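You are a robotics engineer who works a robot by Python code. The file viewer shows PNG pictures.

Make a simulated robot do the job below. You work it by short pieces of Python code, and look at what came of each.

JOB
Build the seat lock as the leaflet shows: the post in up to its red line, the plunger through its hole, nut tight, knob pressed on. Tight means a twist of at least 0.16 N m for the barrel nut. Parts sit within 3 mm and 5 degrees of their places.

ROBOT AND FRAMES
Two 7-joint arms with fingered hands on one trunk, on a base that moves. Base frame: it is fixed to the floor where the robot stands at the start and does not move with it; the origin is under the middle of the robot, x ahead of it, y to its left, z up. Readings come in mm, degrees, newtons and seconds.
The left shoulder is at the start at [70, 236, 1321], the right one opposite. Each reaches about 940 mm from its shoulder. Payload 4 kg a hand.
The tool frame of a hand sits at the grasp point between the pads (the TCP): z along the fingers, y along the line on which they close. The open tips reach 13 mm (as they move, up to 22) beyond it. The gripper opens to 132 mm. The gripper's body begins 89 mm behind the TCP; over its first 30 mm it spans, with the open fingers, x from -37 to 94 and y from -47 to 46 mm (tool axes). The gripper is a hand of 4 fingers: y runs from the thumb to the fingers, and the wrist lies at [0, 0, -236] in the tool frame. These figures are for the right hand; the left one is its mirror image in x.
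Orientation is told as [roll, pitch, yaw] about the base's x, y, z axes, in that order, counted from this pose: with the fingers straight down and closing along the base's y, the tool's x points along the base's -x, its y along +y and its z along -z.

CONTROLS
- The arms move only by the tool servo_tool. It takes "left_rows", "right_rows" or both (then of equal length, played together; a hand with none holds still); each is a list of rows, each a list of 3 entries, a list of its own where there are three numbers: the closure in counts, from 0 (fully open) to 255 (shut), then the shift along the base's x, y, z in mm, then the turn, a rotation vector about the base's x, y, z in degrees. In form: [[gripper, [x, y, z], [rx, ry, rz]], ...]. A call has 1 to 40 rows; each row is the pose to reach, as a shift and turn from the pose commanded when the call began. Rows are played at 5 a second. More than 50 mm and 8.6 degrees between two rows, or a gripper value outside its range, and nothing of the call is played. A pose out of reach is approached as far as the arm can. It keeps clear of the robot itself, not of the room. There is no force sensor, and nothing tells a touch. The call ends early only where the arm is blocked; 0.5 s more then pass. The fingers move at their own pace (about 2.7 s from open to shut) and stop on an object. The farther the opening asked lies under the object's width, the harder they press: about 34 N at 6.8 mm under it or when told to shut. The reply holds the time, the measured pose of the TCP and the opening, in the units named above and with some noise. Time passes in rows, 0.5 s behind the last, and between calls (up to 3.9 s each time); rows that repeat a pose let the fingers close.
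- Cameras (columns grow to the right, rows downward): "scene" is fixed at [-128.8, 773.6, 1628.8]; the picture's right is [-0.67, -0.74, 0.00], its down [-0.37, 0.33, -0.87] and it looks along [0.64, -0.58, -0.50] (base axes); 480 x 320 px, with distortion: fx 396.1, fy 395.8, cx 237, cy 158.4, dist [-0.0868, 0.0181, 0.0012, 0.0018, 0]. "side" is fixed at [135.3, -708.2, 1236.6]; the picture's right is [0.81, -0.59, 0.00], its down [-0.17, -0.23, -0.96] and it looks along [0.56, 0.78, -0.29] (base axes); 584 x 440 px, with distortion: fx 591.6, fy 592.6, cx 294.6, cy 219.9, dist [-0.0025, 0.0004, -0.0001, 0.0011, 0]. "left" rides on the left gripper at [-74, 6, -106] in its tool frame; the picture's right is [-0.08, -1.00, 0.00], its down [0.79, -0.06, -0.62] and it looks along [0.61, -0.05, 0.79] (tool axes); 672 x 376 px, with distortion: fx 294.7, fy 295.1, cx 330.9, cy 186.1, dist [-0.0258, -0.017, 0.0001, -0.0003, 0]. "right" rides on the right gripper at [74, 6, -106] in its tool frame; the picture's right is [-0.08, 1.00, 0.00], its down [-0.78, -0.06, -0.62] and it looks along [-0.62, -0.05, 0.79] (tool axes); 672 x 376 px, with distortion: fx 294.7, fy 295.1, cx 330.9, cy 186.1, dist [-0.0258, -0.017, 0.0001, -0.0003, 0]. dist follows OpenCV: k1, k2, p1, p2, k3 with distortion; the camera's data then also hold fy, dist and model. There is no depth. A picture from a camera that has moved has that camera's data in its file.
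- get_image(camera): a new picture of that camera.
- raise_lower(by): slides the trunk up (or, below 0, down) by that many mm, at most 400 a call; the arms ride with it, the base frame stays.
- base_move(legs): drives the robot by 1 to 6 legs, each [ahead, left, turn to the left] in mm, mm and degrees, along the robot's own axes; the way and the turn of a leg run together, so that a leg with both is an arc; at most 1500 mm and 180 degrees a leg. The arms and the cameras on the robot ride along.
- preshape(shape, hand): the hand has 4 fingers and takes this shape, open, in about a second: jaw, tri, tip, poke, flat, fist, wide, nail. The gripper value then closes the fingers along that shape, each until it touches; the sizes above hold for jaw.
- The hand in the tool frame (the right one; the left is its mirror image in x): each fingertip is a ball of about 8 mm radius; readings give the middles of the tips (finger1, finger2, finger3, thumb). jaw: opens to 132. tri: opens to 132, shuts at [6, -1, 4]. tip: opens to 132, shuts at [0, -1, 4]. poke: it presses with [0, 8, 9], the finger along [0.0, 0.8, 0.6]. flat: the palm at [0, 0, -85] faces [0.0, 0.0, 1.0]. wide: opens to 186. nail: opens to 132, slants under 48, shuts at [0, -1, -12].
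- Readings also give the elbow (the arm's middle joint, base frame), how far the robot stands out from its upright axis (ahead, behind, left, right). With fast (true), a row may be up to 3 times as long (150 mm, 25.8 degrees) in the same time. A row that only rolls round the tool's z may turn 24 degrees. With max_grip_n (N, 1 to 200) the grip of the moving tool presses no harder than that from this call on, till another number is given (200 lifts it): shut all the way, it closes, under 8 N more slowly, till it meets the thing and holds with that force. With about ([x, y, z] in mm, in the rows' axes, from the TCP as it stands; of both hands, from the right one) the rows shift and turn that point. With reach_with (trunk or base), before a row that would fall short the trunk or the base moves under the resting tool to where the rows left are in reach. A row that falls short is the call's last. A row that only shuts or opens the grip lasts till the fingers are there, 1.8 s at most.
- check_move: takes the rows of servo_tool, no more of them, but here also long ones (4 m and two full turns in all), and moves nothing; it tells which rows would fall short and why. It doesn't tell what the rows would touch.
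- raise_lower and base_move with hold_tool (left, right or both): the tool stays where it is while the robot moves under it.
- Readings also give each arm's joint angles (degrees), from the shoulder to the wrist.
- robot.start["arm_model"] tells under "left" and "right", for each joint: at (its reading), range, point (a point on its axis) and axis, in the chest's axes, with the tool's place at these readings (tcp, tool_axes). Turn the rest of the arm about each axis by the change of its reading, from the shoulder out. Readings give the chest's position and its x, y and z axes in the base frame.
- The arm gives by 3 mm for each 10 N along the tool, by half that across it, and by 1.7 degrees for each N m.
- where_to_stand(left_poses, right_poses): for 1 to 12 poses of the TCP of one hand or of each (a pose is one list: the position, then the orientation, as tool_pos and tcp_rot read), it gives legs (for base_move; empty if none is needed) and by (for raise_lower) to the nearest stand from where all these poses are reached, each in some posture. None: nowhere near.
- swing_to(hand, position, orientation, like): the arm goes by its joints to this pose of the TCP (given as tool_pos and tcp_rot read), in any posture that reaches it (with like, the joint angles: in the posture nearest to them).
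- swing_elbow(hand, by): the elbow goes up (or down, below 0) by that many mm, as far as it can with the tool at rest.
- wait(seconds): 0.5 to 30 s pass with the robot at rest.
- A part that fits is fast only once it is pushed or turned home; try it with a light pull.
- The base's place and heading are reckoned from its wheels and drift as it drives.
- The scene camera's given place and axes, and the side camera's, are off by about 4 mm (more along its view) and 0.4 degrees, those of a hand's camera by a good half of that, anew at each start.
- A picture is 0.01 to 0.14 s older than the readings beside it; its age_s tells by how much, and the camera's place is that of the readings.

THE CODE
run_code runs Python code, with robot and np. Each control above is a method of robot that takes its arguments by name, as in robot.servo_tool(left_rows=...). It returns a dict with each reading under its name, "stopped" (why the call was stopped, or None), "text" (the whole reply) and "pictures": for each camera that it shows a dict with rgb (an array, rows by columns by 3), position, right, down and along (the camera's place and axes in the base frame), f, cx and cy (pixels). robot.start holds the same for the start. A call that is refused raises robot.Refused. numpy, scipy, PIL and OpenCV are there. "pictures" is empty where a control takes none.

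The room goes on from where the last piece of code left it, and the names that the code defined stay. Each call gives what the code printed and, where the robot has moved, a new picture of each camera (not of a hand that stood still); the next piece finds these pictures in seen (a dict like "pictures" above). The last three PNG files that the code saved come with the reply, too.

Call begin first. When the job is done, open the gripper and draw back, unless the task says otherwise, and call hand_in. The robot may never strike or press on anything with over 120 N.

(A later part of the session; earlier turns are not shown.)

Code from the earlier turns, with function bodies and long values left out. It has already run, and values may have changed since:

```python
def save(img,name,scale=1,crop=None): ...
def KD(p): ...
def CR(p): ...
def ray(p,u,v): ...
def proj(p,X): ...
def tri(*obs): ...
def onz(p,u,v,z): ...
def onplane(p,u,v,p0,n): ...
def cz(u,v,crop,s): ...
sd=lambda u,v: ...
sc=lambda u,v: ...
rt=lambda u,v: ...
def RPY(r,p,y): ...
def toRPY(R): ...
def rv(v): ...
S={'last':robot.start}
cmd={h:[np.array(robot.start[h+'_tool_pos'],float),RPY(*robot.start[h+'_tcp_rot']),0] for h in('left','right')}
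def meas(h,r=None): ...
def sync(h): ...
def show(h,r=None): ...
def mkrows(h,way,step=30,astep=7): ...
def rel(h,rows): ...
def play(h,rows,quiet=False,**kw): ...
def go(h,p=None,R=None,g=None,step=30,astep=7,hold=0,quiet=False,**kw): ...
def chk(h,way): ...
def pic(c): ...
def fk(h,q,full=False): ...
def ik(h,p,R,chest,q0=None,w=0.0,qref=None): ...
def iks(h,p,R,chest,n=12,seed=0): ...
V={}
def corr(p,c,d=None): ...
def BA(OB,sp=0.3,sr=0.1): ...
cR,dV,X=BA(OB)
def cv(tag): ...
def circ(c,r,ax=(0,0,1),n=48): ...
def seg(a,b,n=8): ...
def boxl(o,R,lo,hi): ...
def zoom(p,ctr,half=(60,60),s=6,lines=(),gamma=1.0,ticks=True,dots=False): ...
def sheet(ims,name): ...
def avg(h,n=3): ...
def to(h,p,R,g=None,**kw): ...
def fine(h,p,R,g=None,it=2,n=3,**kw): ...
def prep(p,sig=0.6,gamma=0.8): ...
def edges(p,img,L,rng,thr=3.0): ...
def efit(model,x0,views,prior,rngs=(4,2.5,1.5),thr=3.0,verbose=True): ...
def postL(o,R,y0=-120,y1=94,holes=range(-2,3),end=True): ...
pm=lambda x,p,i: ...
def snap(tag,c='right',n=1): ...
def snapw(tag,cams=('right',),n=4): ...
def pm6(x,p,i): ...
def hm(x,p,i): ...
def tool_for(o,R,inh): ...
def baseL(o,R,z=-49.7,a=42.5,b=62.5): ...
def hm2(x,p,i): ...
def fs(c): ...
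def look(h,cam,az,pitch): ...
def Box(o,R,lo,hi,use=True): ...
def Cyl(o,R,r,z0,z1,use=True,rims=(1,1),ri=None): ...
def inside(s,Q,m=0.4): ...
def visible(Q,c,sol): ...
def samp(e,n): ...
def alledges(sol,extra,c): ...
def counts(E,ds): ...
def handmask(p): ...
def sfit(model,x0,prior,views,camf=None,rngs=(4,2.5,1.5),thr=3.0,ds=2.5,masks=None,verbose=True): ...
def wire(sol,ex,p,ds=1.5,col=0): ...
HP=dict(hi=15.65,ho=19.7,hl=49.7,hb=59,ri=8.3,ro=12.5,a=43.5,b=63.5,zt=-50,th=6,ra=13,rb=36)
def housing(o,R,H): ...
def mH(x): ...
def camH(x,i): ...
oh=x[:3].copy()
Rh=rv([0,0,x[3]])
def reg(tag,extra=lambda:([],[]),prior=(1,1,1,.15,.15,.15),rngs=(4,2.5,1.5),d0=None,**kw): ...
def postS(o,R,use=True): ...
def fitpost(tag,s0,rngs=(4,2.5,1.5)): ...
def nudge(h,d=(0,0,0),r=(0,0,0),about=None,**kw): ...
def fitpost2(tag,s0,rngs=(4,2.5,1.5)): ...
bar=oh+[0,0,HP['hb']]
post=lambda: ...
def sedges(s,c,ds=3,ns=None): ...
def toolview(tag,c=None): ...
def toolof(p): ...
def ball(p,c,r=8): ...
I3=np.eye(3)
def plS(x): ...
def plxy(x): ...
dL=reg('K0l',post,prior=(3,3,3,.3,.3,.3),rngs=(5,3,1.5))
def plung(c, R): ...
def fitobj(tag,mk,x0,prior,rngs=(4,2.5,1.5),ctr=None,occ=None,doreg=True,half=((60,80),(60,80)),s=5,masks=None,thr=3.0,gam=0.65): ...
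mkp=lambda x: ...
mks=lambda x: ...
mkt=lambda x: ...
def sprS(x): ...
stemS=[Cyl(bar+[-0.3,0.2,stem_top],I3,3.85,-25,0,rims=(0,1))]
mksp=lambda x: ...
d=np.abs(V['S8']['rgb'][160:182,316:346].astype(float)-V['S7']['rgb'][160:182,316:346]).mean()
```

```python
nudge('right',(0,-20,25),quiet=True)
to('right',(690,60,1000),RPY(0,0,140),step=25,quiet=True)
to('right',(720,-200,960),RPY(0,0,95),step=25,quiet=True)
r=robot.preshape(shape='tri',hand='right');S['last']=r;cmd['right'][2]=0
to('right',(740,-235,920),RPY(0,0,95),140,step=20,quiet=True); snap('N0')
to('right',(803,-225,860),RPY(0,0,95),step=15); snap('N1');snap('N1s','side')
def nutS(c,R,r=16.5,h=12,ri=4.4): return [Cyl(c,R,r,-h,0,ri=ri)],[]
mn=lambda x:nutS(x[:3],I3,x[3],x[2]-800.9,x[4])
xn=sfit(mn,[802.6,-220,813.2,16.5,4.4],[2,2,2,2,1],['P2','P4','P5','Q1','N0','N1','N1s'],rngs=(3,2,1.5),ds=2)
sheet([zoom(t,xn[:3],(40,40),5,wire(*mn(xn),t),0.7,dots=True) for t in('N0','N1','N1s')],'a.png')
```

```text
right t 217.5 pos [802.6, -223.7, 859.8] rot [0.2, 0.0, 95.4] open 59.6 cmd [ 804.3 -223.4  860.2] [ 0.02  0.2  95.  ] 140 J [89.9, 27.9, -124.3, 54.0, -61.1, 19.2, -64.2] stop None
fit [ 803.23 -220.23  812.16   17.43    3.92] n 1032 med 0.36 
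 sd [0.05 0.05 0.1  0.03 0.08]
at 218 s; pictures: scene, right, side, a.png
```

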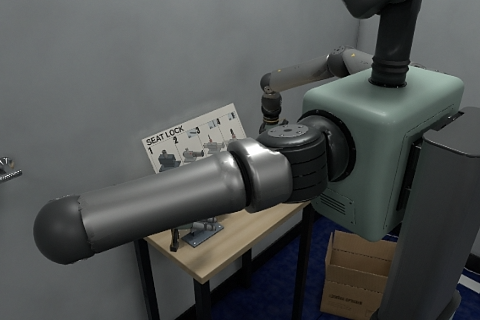

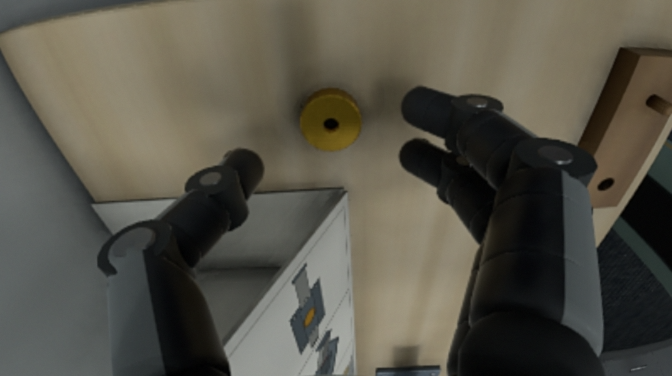

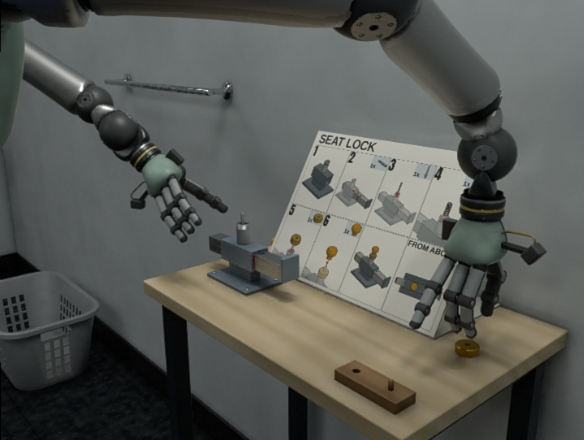

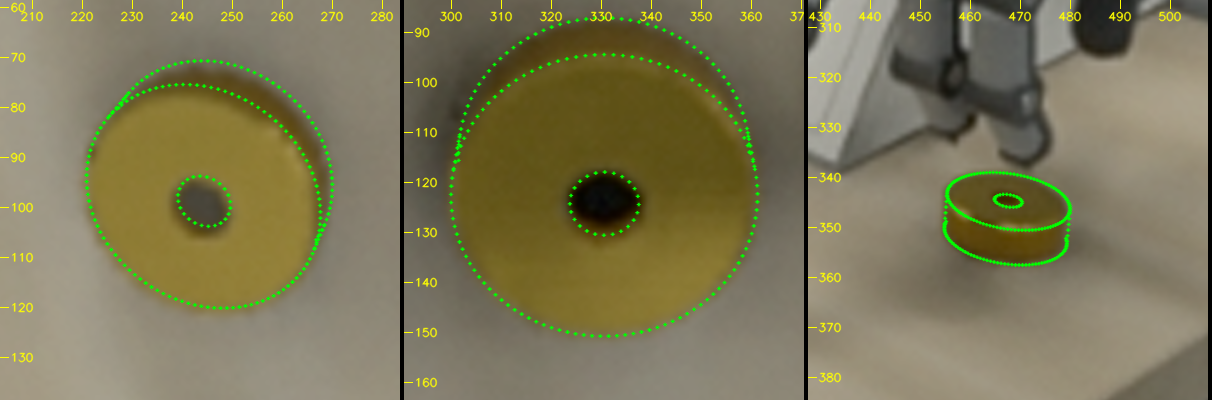

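```python
TILT=rv([-2.2,0,0])
Rn=RPY(0,0,95)@TILT
NT=np.array([7,-0.8,4.2])
nutc=np.array([803.0,-220.2,810.6])
gp=nutc-Rn@NT; print(gp)
to('right',gp+[0,0,14],Rn,150,step=10); snap('N2')
mn=lambda x:nutS([x[0],x[1],812.3],I3,17.45,11.3,4.3)
a=sfit(mn,nutc[:2],[2,2],['N2'],rngs=(4,2,1.5),ds=2); tp,tR=toolof(V['N2']); print(tp,'nut in tool',tR.T@(np.r_[a,810.6+14]-tp))
sheet([zoom('N2',(331,150),(110,70),4,wire(*mn(a),'N2'),0.7,dots=True)],'a.png')
```

```text
[ 801.75 -213.28  814.83]
right t 219.4 pos [801.1, -212.6, 828.5] rot [2.4, 0.0, 94.9] open 54.3 cmd [ 803.05 -211.68  829.03] [ 2.22  0.2  95.  ] 150 J [85.5, 22.7, -125.8, 45.8, -60.6, 22.7, -65.1] stop None
fit [ 803.17 -219.93] n 138 med 0.25 
 sd [0.05 0.06]
[ 801.7  -212.63  828.15] nut in tool [ 7.4  -0.98  3.51]
at 219 s; pictures: scene, right, side, a.png
```

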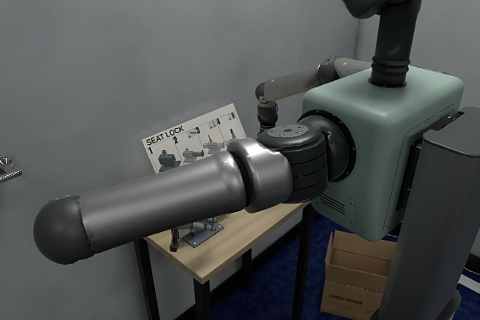

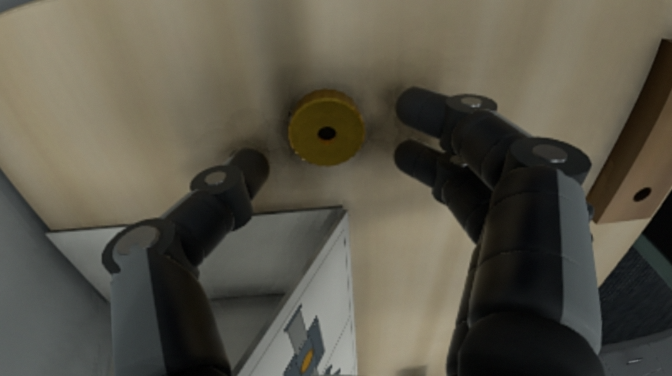

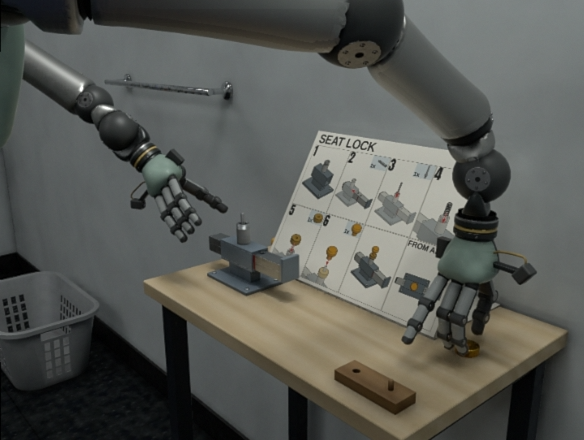

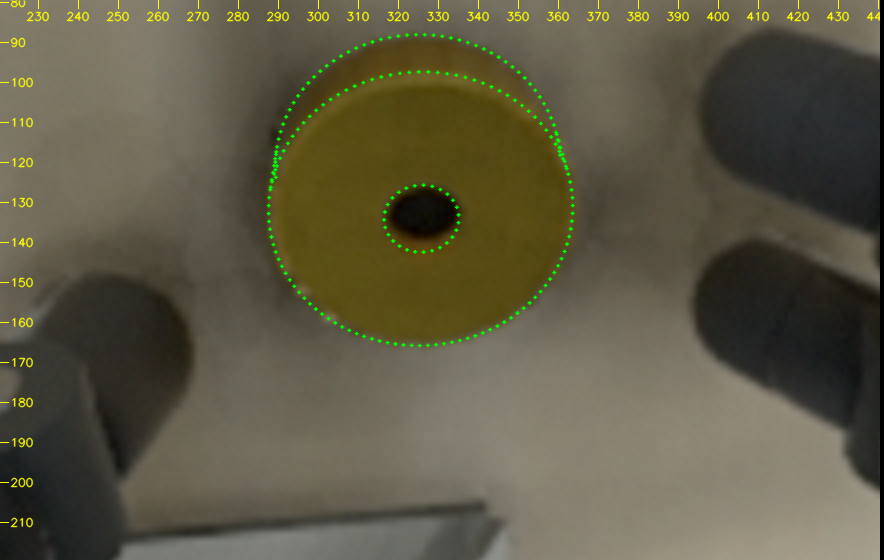

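```python
nudge('right',(0.2,-0.3,-11),step=4,quiet=True)
r=go('right',g=168,hold=1); print(r['right_fingertips'])
r=nudge('right',(0,0,-3),step=1.5); print(r['right_fingertips']); snap('N3');snap('N3s','side')
r=go('right',g=225,hold=8,max_grip_n=10); print(r['right_fingertips']); snap('N4')
r=nudge('right',(0,0,10),step=3); print(r['right_fingertips']); snap('N5');snap('N5s','side')
sheet([zoom(t,(331,145),(80,60),3,[],0.7) for t in('N3','N4','N5')],'a.png')
sheet([zoom(t,(803,-220,820),(35,30),9,[],0.7) for t in('N3s','N5s')],'b.png')
```

```text
right t 221.6 pos [802.0, -213.6, 818.0] rot [2.4, 0.0, 94.9] open 45.7 cmd [ 803.25 -211.98  818.03] [ 2.22  0.2  95.  ] 168 J [84.1, 21.6, -126.2, 43.6, -59.7, 23.3, -65.4] stop None
[[23.1, 31.1, 5.3], [-0.1, 29.8, 5.1], [-22.7, 102.8, -11.5], [-0.9, -31.7, 3.0]]
right t 222.3 pos [802.6, -213.7, 815.6] rot [2.4, 0.0, 94.9] open 46.6 cmd [ 803.25 -211.98  815.03] [ 2.22  0.2  95.  ] 168 J [83.7, 21.4, -126.4, 42.9, -59.4, 23.5, -65.6] stop None
[[23.1, 31.1, 5.3], [-0.1, 29.8, 5.1], [-22.7, 102.8, -11.5], [-0.9, -31.7, 3.0]]
right t 224.8 pos [802.7, -213.5, 815.4] rot [2.3, 0.1, 94.9] open 27.3 cmd [ 803.25 -211.98  815.03] [ 2.22  0.2  95.  ] 225 J [83.6, 21.4, -126.3, 43.0, -59.4, 23.4, -65.5] stop None
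[[23.6, 19.4, 2.9], [0.3, 20.2, 5.9], [-23.2, 80.5, 3.6], [-0.1, -22.8, 3.3]]
right t 226.1 pos [802.9, -212.7, 824.0] rot [2.4, 0.1, 94.9] open 27.3 cmd [ 803.25 -211.98  825.03] [ 2.22  0.2  95.  ] 225 J [84.9, 22.2, -125.9, 44.8, -60.3, 22.9, -65.3] stop None
[[23.6, 19.4, 2.9], [0.3, 20.2, 5.9], [-23.2, 80.5, 3.6], [-0.1, -22.8, 3.3]]
at 226 s; pictures: scene, right, side, a.png, b.png
```

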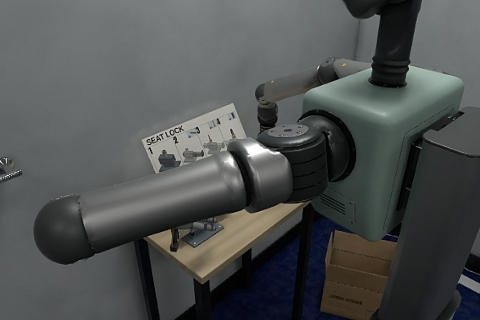

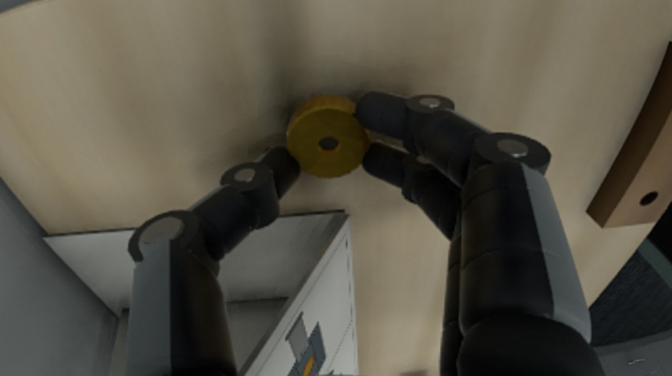

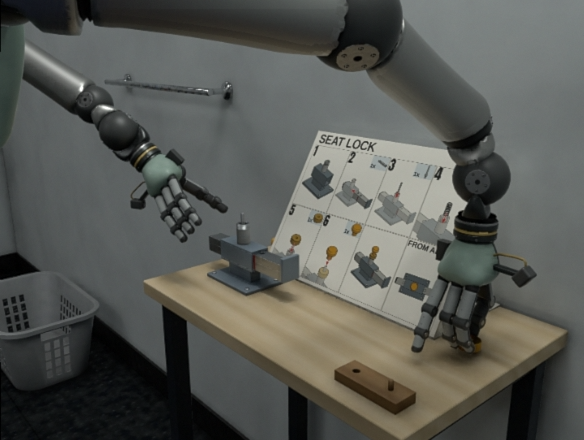

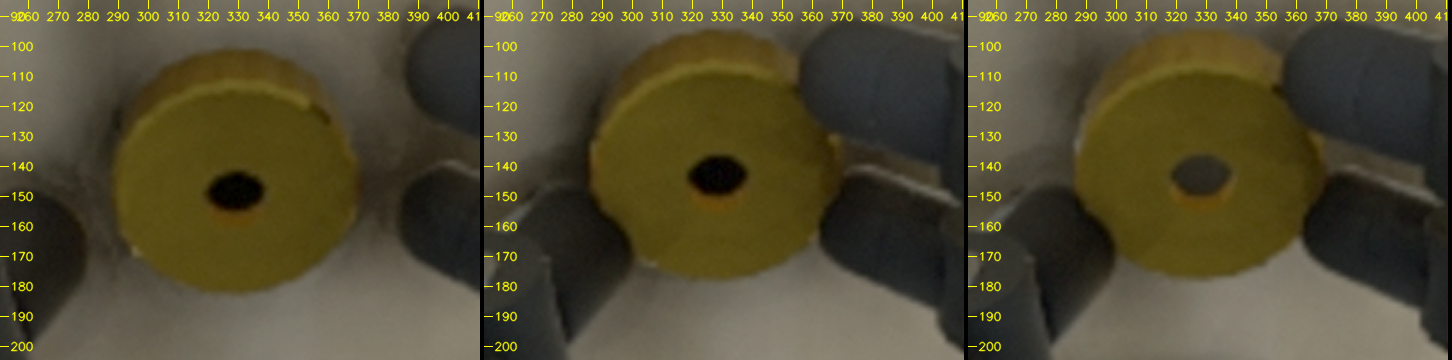

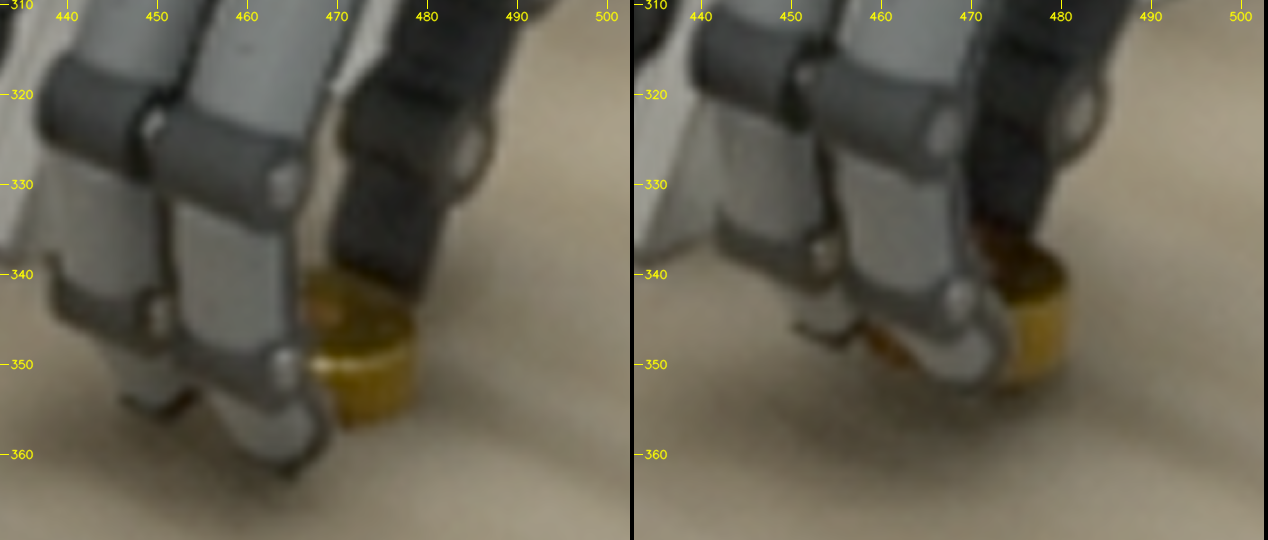

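```python
nudge('right',(0,0,30),step=6,quiet=True)
go('right',(740,-215,900),step=15,quiet=True)
go('right',(700,-150,990),step=15,quiet=True)
Rn=RPY(0,0,195)@TILT; NT=np.array([9.5,-1.3,1.5])
go('right',(675,100,995),Rn,step=20,quiet=True)
to('right',bar+[0,0,45]-Rn@NT+[0,0,20],Rn,step=15,quiet=True)
r=to('right',bar+[0,0,45]-Rn@NT,Rn,step=6); print(r['right_fingertips'])
snap('N6');snap('N6l','left')
mkn=lambda x:nutS(bar+x[:3],rv([x[3],x[4],0]),17.45,11.6,4.3)
dV['N6l']=dL
reg('N6',lambda:(post()[0]+[dict(mkn([0,0,45,0,0])[0][0],use=False)],post()[1]),prior=(1.5,1.5,1.5,.2,.2,.2))
sheet([zoom(t,bar+[0,0,35],(50,55),7,wire(mkn([0,0,45,0,0])[0]+stemS,[],t,ds=3),0.6,dots=True) for t in('N6','N6l')],'b.png')
```

```text
right t 238.2 pos [675.2, 211.7, 963.2] rot [2.6, -0.2, -165.0] open 25.5 cmd [676.53 212.51 962.8 ] [   2.39   -0.05 -165.  ] 225 J [105.6, -13.7, -121.0, 72.4, -63.3, 23.8, -107.8] stop None
[[22.7, 18.5, 5.2], [0.1, 20.1, 5.1], [-22.8, 78.0, 4.7], [-0.2, -22.2, 3.6]]
fit [ 0.85 -0.4   0.95 -0.37  0.17 -0.57] n 421 med 0.27 
 sd [0.37 0.28 0.22 0.07 0.1  0.03]
at 238 s; pictures: scene, right, side, b.png
```

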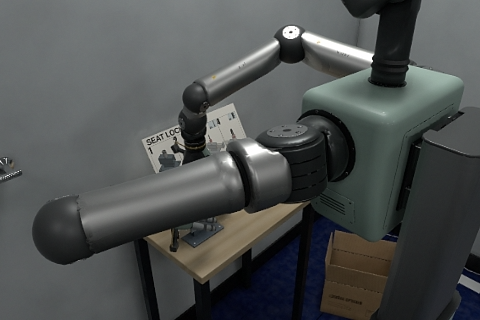

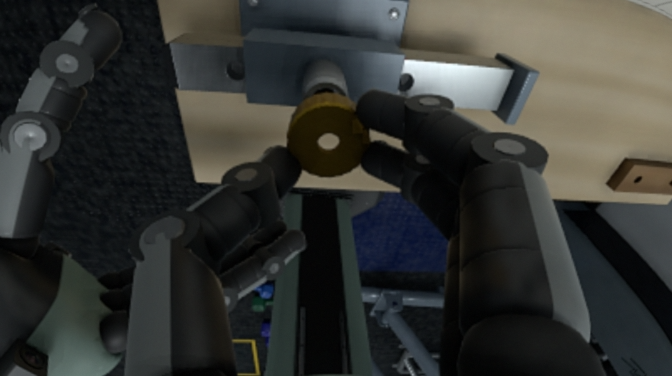

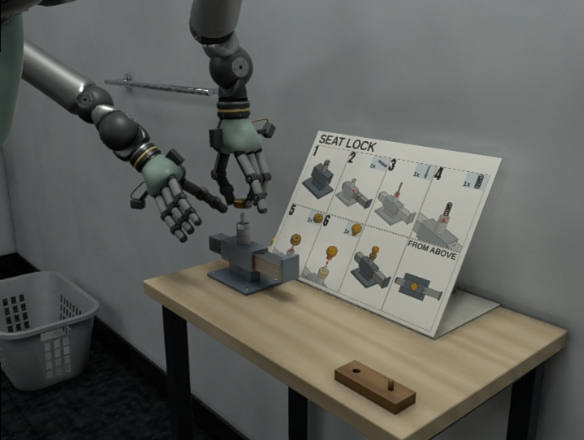

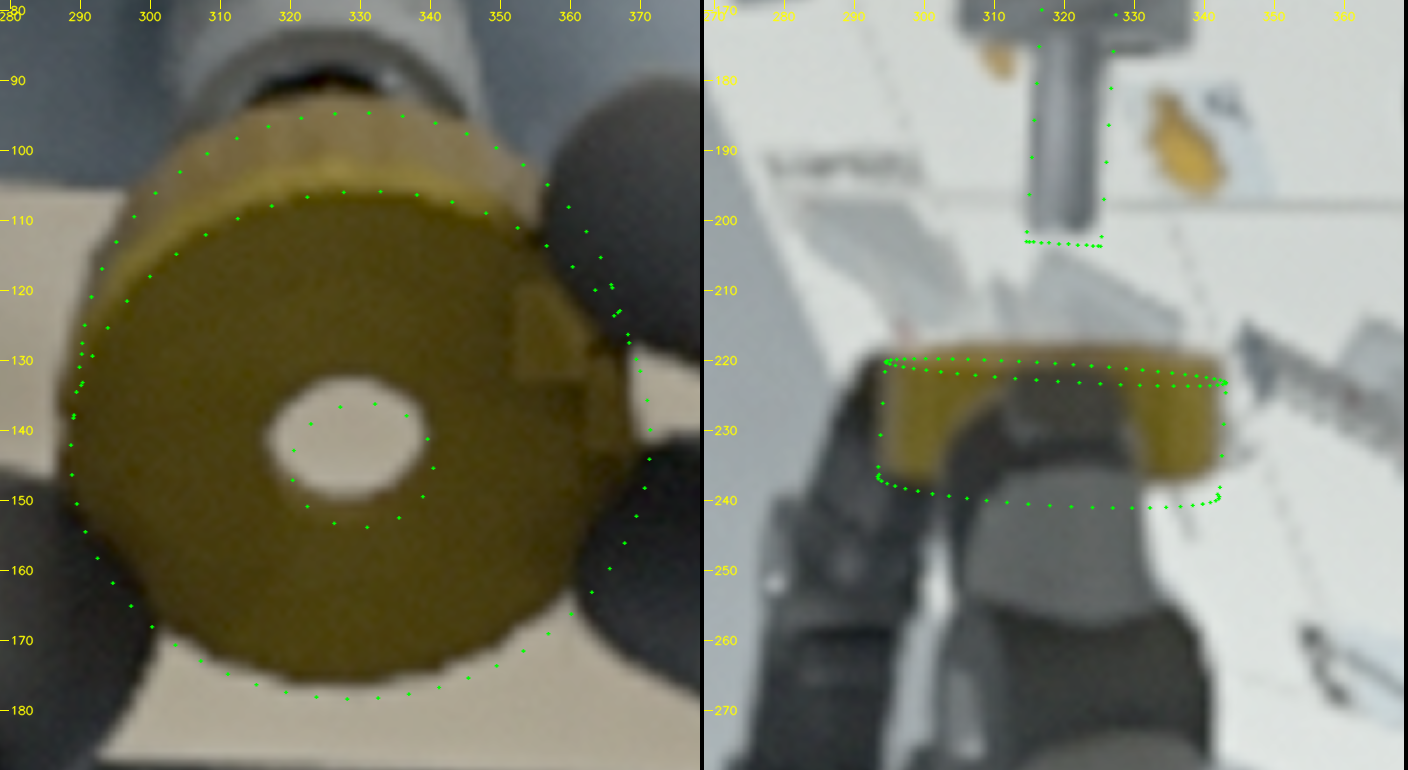

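```python
def fitobj(tag,mk,x0,prior,rngs=(4,2.5,1.5),ctr=None,occ=None,doreg=True,half=((60,80),(60,80)),s=5,masks=None,thr=3.0,gam=0.65,name='a.png'):
    so,ex=housing(oh,Rh,HP);s2,e2=post(); st=[dict(a,use=False) for a in so+s2+(occ or [])]
    if doreg:
        s3,_=mk(np.array(x0,float)); ext=lambda:(s2+[dict(a,use=False) for a in s3]+(occ or []),e2)
        reg(tag,ext,prior=(1.5,1.5,1.5,.3,.3,.4),verbose=False,rngs=(4,2.5,1.5))
        reg(tag+'l',ext,prior=(1.5,1.5,1.5,.2,.2,.2),verbose=False,rngs=(4,2.5,1.5),d0=dL)
    def m(x): a,b=mk(x); return a+st,b
    x=sfit(m,x0,prior,[tag,tag+'l'],rngs=rngs,ds=1.5,masks=masks,thr=thr)
    s3,e3=mk(x); c=s3[0]['o'] if ctr is None else ctr
    sheet([zoom(t,c,h,s,wire(so+s2+(occ or [])+[dict(a,use=False) for a in s3],ex+e2,t,ds=2,col=2)+wire(s3+st,e3,t),gam,dots=True) for t,h in zip((tag,tag+'l'),half)],name)
    return x
def nutS(c,R,r=17.45,h=12,ri=4.4):
    return [Cyl(c,R,r,-h+0.8,-0.9)],[('c',c-R[:,2]*0.6,R,ri)]
mkn=lambda x:nutS(bar+x[:3],rv([x[3],x[4],0]))
x=fitobj('N6',mkn,[0,0.7,45,-1,2],[3,3,3,4,4],ctr=bar+[0,0,33],occ=stemS,half=((50,55),(50,55)),s=7)
```

```text
fit [ 0.63  1.1  43.91 -1.28  3.45] n 316 med 0.41 
 sd [0.07 0.06 0.06 0.26 0.26]
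at 238 s; pictures: a.png
```

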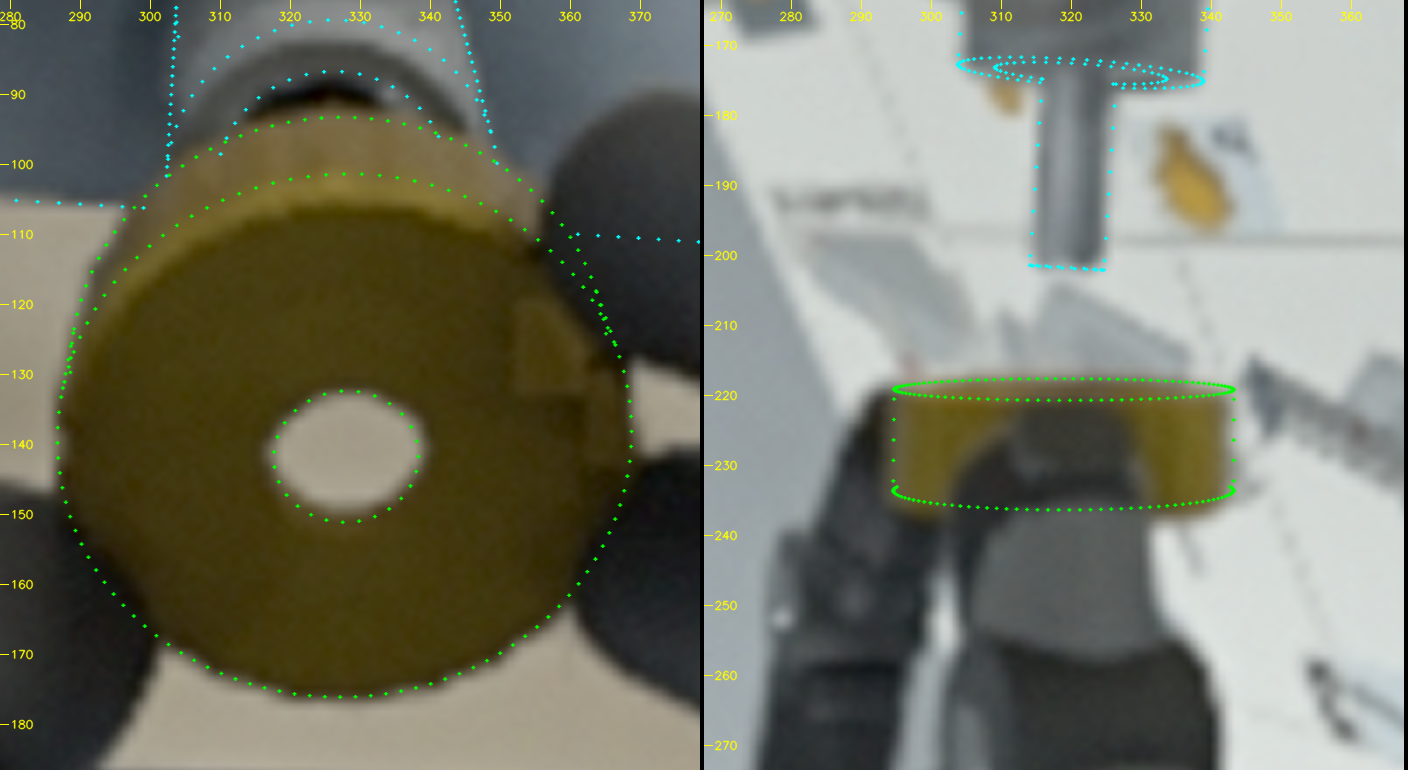

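```python
def nutS(c,R,r=17.4,h=13,ri=4.55):
    return [Cyl(c,R,r,-h+0.8,-0.9)],[('c',c-R[:,2]*1.2,R,ri)]
nudge('right',(-0.9,-0.8,-7),(1.3,-3.4,0),about=bar+x[:3],step=3,astep=1.5)
snap('N7');snap('N7l','left')
x=fitobj('N7',mkn,[-0.3,0.3,37.5,0,0],[3,3,3,3,3],ctr=bar+[0,0,28],occ=stemS,half=((50,55),(50,55)),s=7)
```

```text
right t 239.7 pos [673.7, 209.9, 956.0] rot [2.4, 3.3, -165.0] open 26.2 cmd [675.48 211.65 955.24] [   2.02    3.57 -165.01] 225 J [105.5, -11.7, -120.4, 77.3, -61.5, 17.8, -104.8] stop None
fit [-0.51 -0.93 38.66  0.74 -2.2 ] n 312 med 0.27 
 sd [0.06 0.05 0.06 0.24 0.23]
at 240 s; pictures: scene, right, side, a.png
```

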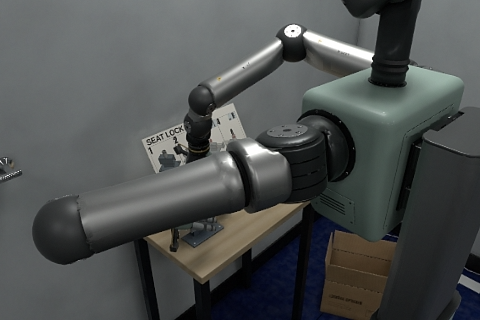

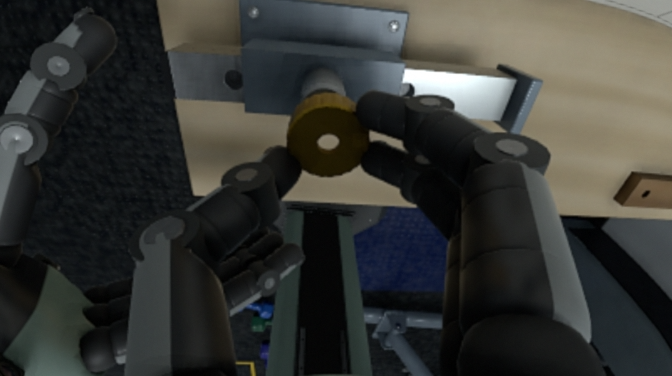

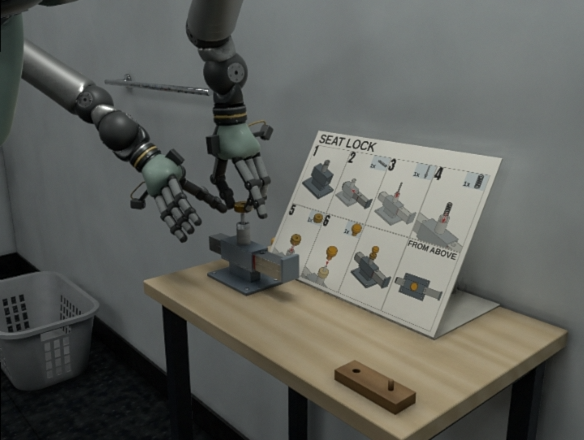

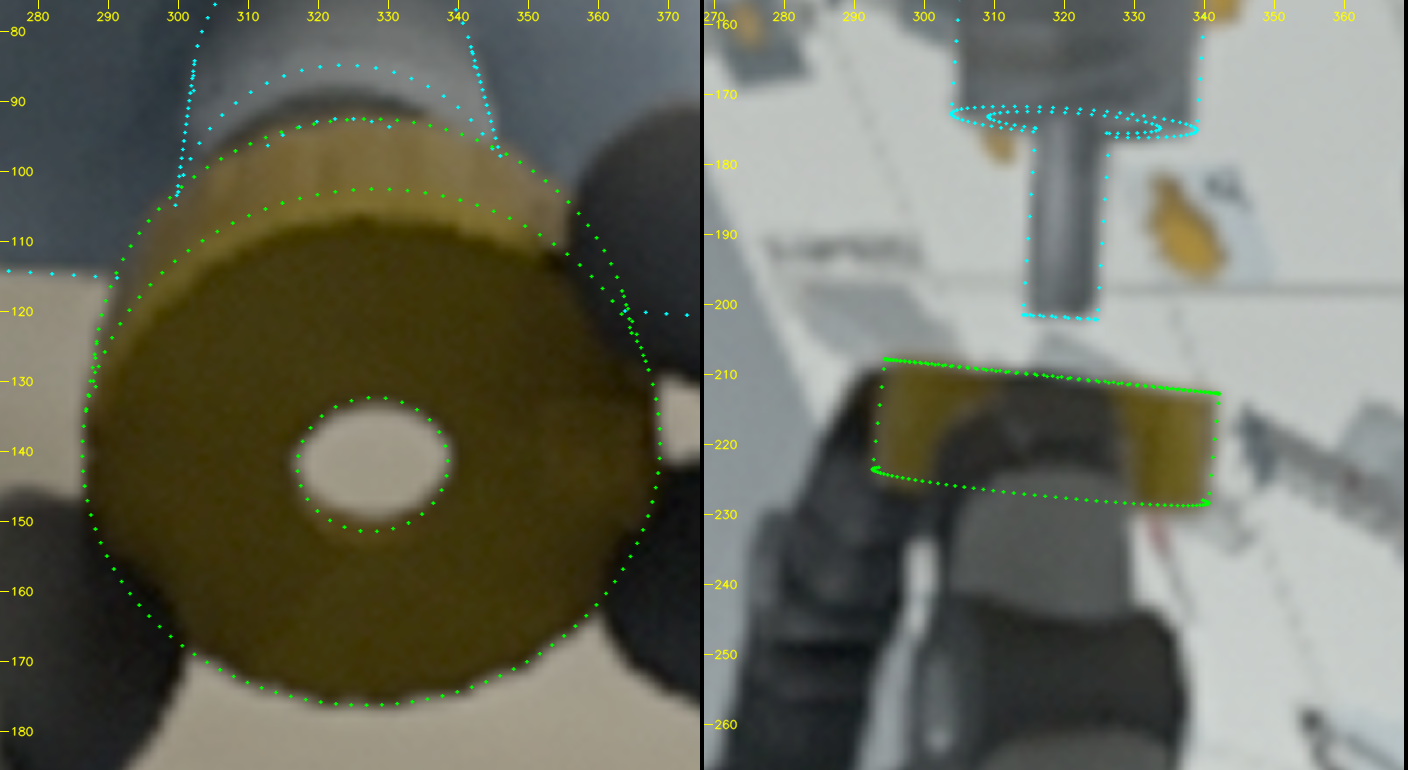

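```python
print(S['last']['right_fingertips'])
r=nudge('right',(0.2,1.1,-3),(-0.6,1.8,0),about=bar+x[:3],step=2,astep=1);print(r['right_fingertips'])
snap('N8');snap('N8l','left')
x=fitobj('N8',mkn,[-0.3,0.3,35.7,0,0],[3,3,3,3,3],ctr=bar+[0,0,28],occ=stemS,half=((50,55),(50,55)),s=7)
```

```text
[[22.7, 18.5, 5.2], [0.1, 20.1, 5.1], [-22.8, 78.0, 4.7], [-0.2, -22.2, 3.6]]
right t 240.6 pos [674.3, 210.1, 952.9] rot [2.3, 1.6, -165.0] open 26.2 cmd [675.7  212.76 952.52] [   2.13    1.67 -165.01] 225 J [104.9, -12.7, -121.0, 74.7, -61.9, 20.2, -106.2] stop None
[[22.7, 18.5, 5.2], [0.1, 20.1, 5.1], [-22.8, 78.0, 4.7], [-0.2, -22.2, 3.6]]
fit [-0.45 -0.33 35.51  0.55 -0.61] n 319 med 0.25 
 sd [0.06 0.05 0.05 0.24 0.22]
at 241 s; pictures: scene, right, side, a.png
```

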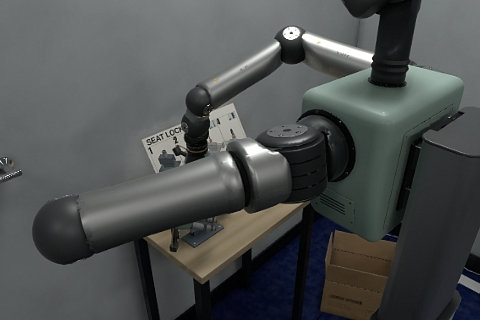

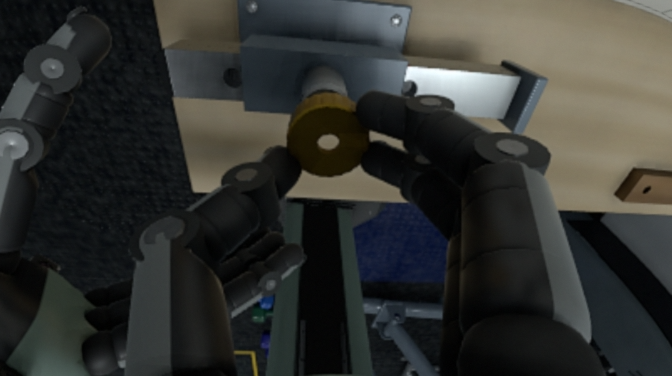

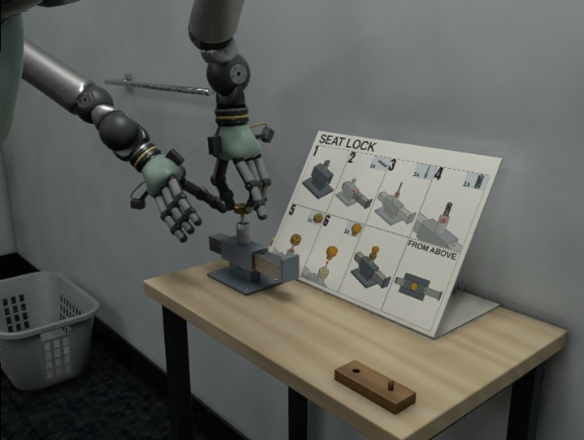

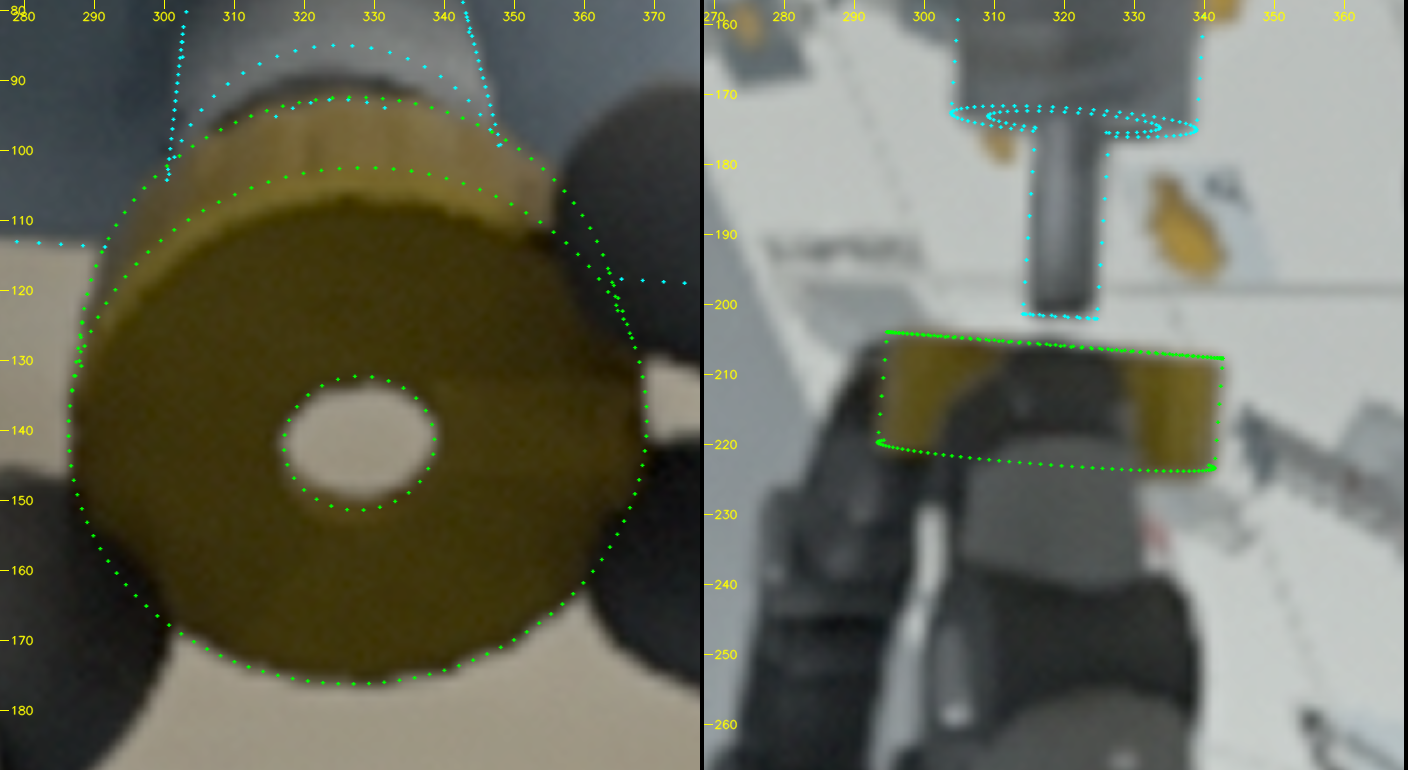

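```python
r=nudge('right',(0.1,0.5,-10),(-0.4,0.5,0),about=bar+x[:3],step=2.5);print(r['right_fingertips'])
snap('N9');snap('N9l','left')
x=fitobj('N9',mkn,[-0.3,0.3,25.5,0,0],[3,3,3,3,3],ctr=bar+[0,0,20],occ=stemS,half=((50,55),(50,55)),s=7)
```

```text
right t 241.6 pos [674.5, 211.3, 943.2] rot [2.7, 1.1, -164.9] open 26.2 cmd [675.81 213.26 942.6 ] [   2.39    1.09 -165.  ] 225 J [103.7, -13.8, -122.0, 72.9, -61.8, 20.6, -106.8] stop None
[[22.7, 18.5, 5.2], [0.1, 20.1, 5.1], [-22.8, 78.0, 4.7], [-0.2, -22.2, 3.6]]
fit [-0.13  0.75 25.58 -0.77 -2.35] n 288 med 0.26 
 sd [0.06 0.05 0.06 0.29 0.28]
at 242 s; pictures: scene, right, side, a.png
```

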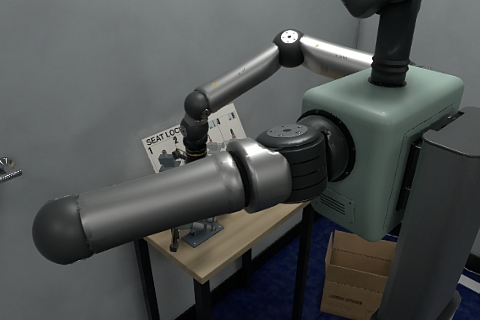

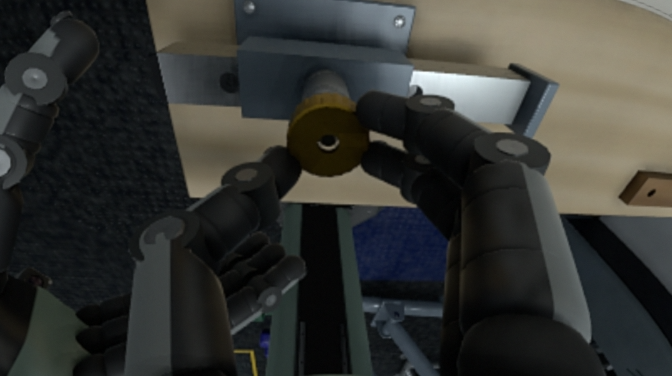

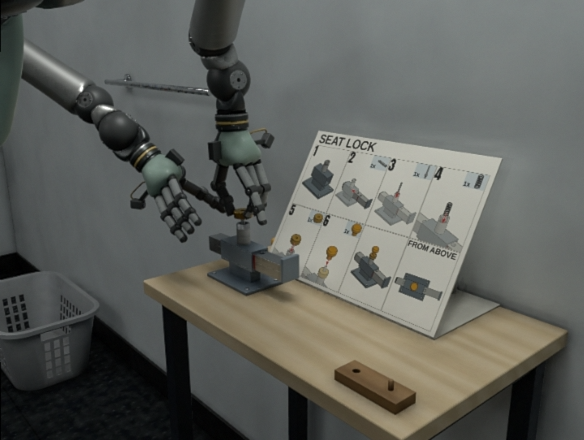

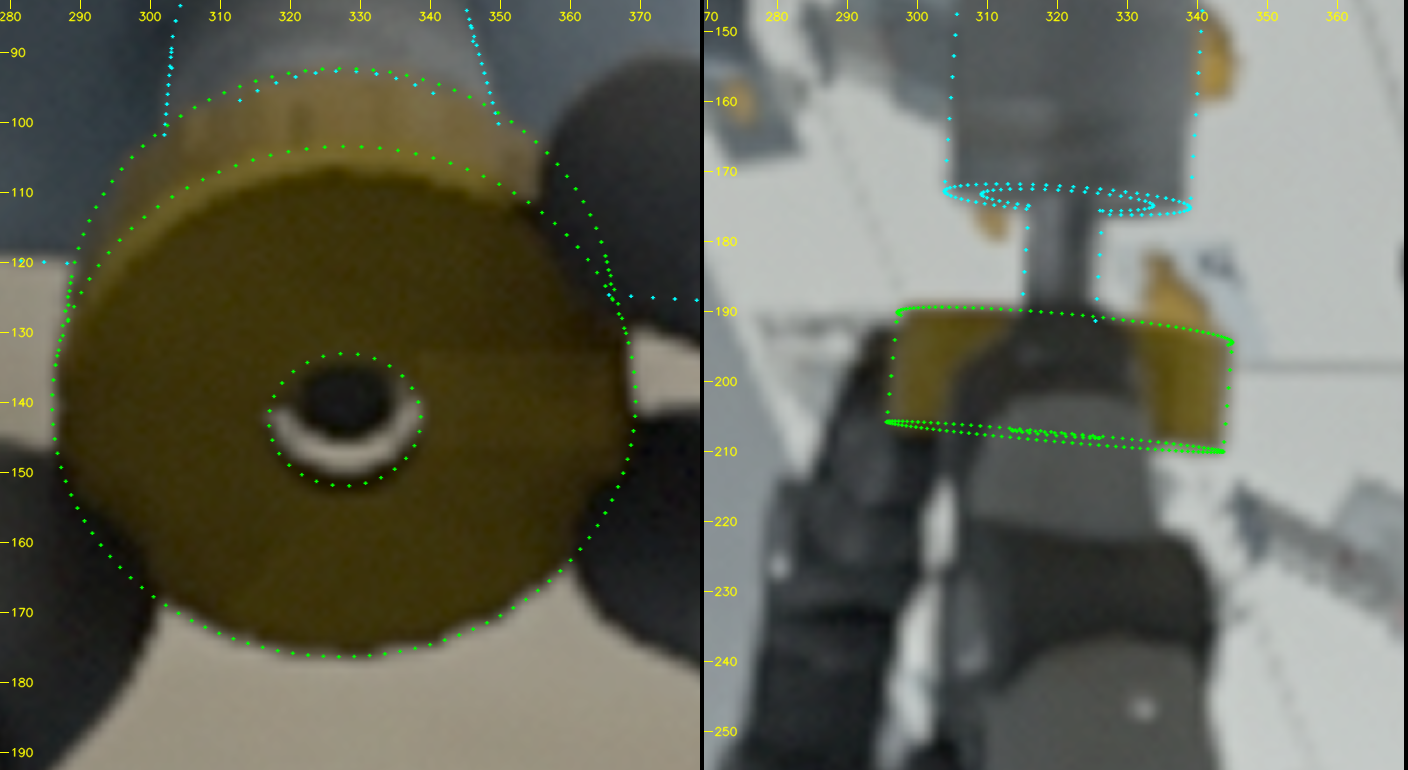

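```python
r=nudge('right',(0,-0.2,-9),step=1.5);print(r['right_fingertips'])
snap('NA');snap('NAl','left')
x=fitobj('NA',mkn,[-0.2,0.4,16.5,0,0],[3,3,3,3,3],ctr=bar+[0,0,12],occ=stemS,half=((50,55),(50,55)),s=7)
```

```text
right t 243.5 pos [674.6, 212.4, 933.1] rot [2.7, 1.2, -164.9] open 26.2 cmd [675.81 213.06 933.6 ] [   2.39    1.09 -165.  ] 225 J [102.8, -13.9, -122.5, 72.7, -61.3, 19.9, -106.8] stop None
[[22.7, 18.5, 5.2], [0.1, 20.1, 5.1], [-22.8, 78.0, 4.7], [-0.2, -22.2, 3.6]]
fit [ 0.36  0.55 17.2  -1.21 -1.83] n 271 med 0.27 
 sd [0.05 0.05 0.07 0.35 0.27]
at 244 s; pictures: scene, right, side, a.png
```

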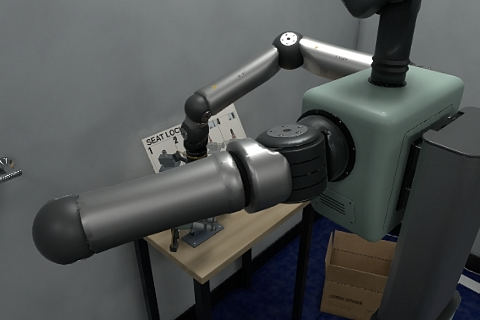

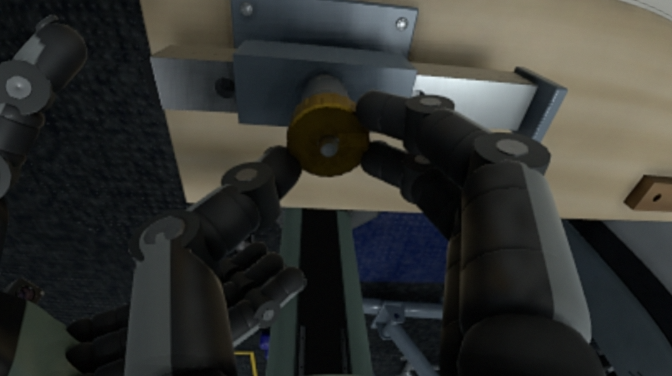

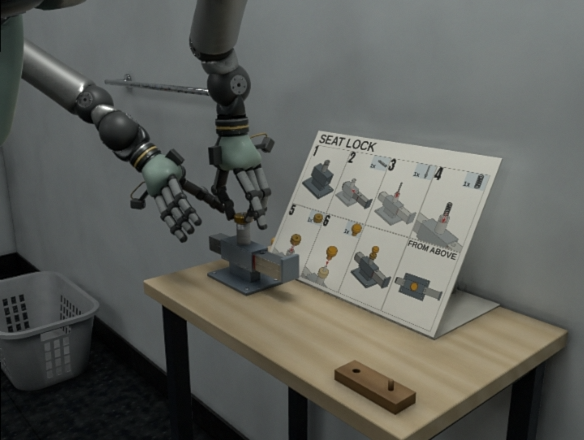

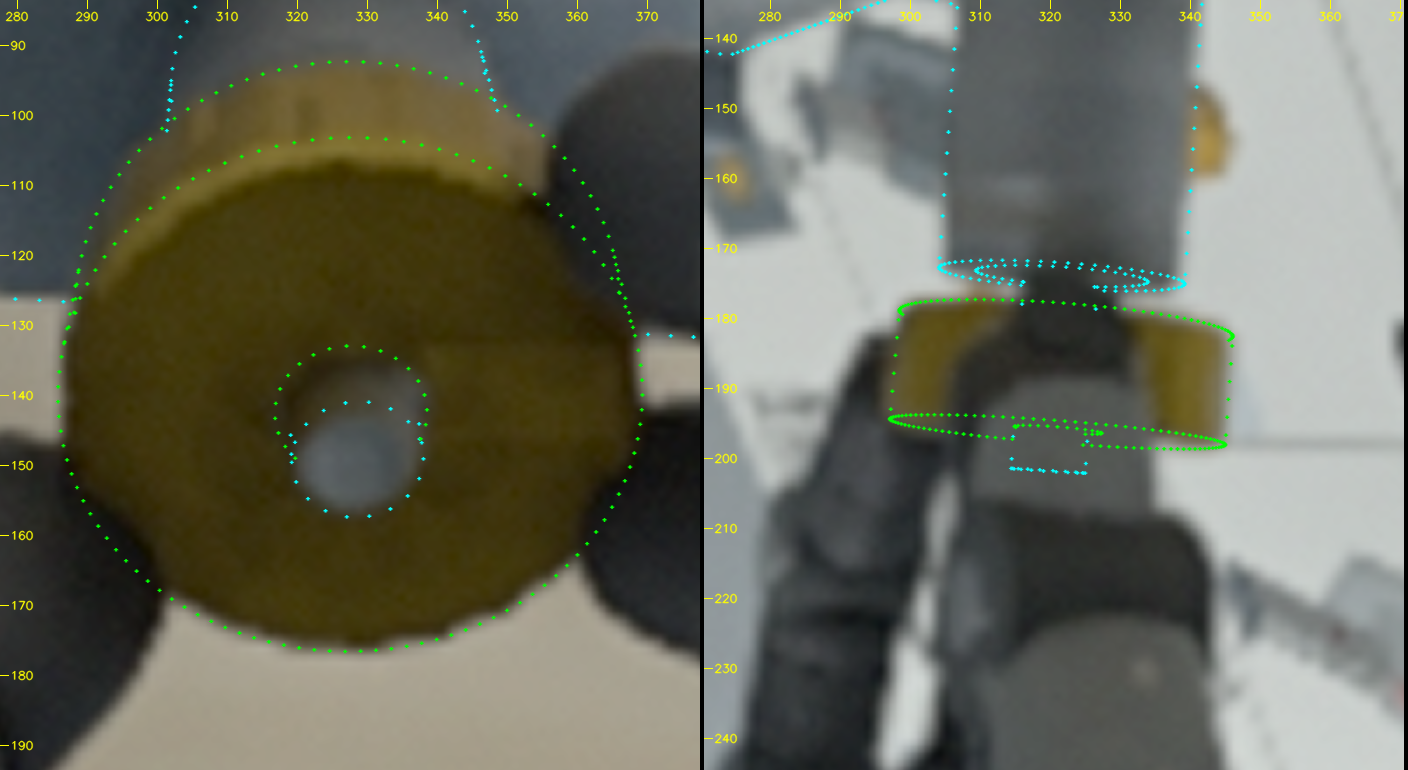

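```python
nudge('right',(-0.3,-0.4,-2),(0.6,1.0,0),about=bar+x[:3],step=1.5,quiet=True)
z=15.2
for i in range(3):
    r=nudge('right',(0,0,-2),step=1); z-=2
    t='NB%d'%i; snap(t);snap(t+'l','left'); print('expected',z,r['right_fingertips'])
    x=fitobj(t,mkn,[0,0.1,z,0,0],[2,2,3,2,2],ctr=bar+[0,0,8],occ=stemS,half=((50,55),(50,55)),s=7,name='abc'[i]+'.png')
    if x[2]-z>1.6: break
```

```text
right t 244.7 pos [673.3, 209.7, 930.1] rot [1.6, 0.1, -165.0] open 26.2 cmd [675.52 212.66 929.73] [   1.55    0.28 -165.01] 225 J [102.1, -13.3, -122.5, 72.0, -60.6, 20.8, -107.6] stop None
expected 13.2 [[22.7, 18.5, 5.2], [0.1, 20.1, 5.1], [-22.8, 78.0, 4.7], [-0.2, -22.2, 3.6]]
fit [-0.42 -0.34 13.01  1.37  0.52] n 281 med 0.28 
 sd [0.05 0.06 0.06 0.32 0.25]
right t 245.3 pos [673.8, 211.3, 928.6] rot [1.6, 0.1, -165.0] open 25.6 cmd [675.52 212.66 927.73] [   1.55    0.28 -165.01] 225 J [101.9, -13.5, -122.7, 71.8, -60.5, 20.8, -107.7] stop None
expected 11.2 [[22.7, 18.5, 5.2], [0.1, 20.1, 5.1], [-22.8, 78.0, 4.7], [-0.2, -22.2, 3.6]]
fit [-0.55  0.06 11.73 -3.27 -5.08] n 289 med 0.32 
 sd [0.06 0.05 0.09 0.31 0.31]
right t 245.9 pos [674.0, 211.3, 926.6] rot [1.6, 0.2, -165.1] open 25.7 cmd [675.52 212.66 925.73] [   1.55    0.28 -165.01] 225 J [101.7, -13.6, -122.8, 71.6, -60.4, 20.7, -107.7] stop None
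expected 9.2 [[22.7, 18.5, 5.2], [0.1, 20.1, 5.1], [-22.8, 78.0, 4.7], [-0.2, -22.2, 3.6]]
fit [-0.06 -0.11 10.75 -0.7   0.79] n 274 med 0.33 
 sd [0.06 0.06 0.09 0.42 0.32]
at 246 s; pictures: scene, right, side, a.png, b.png, c.png
```

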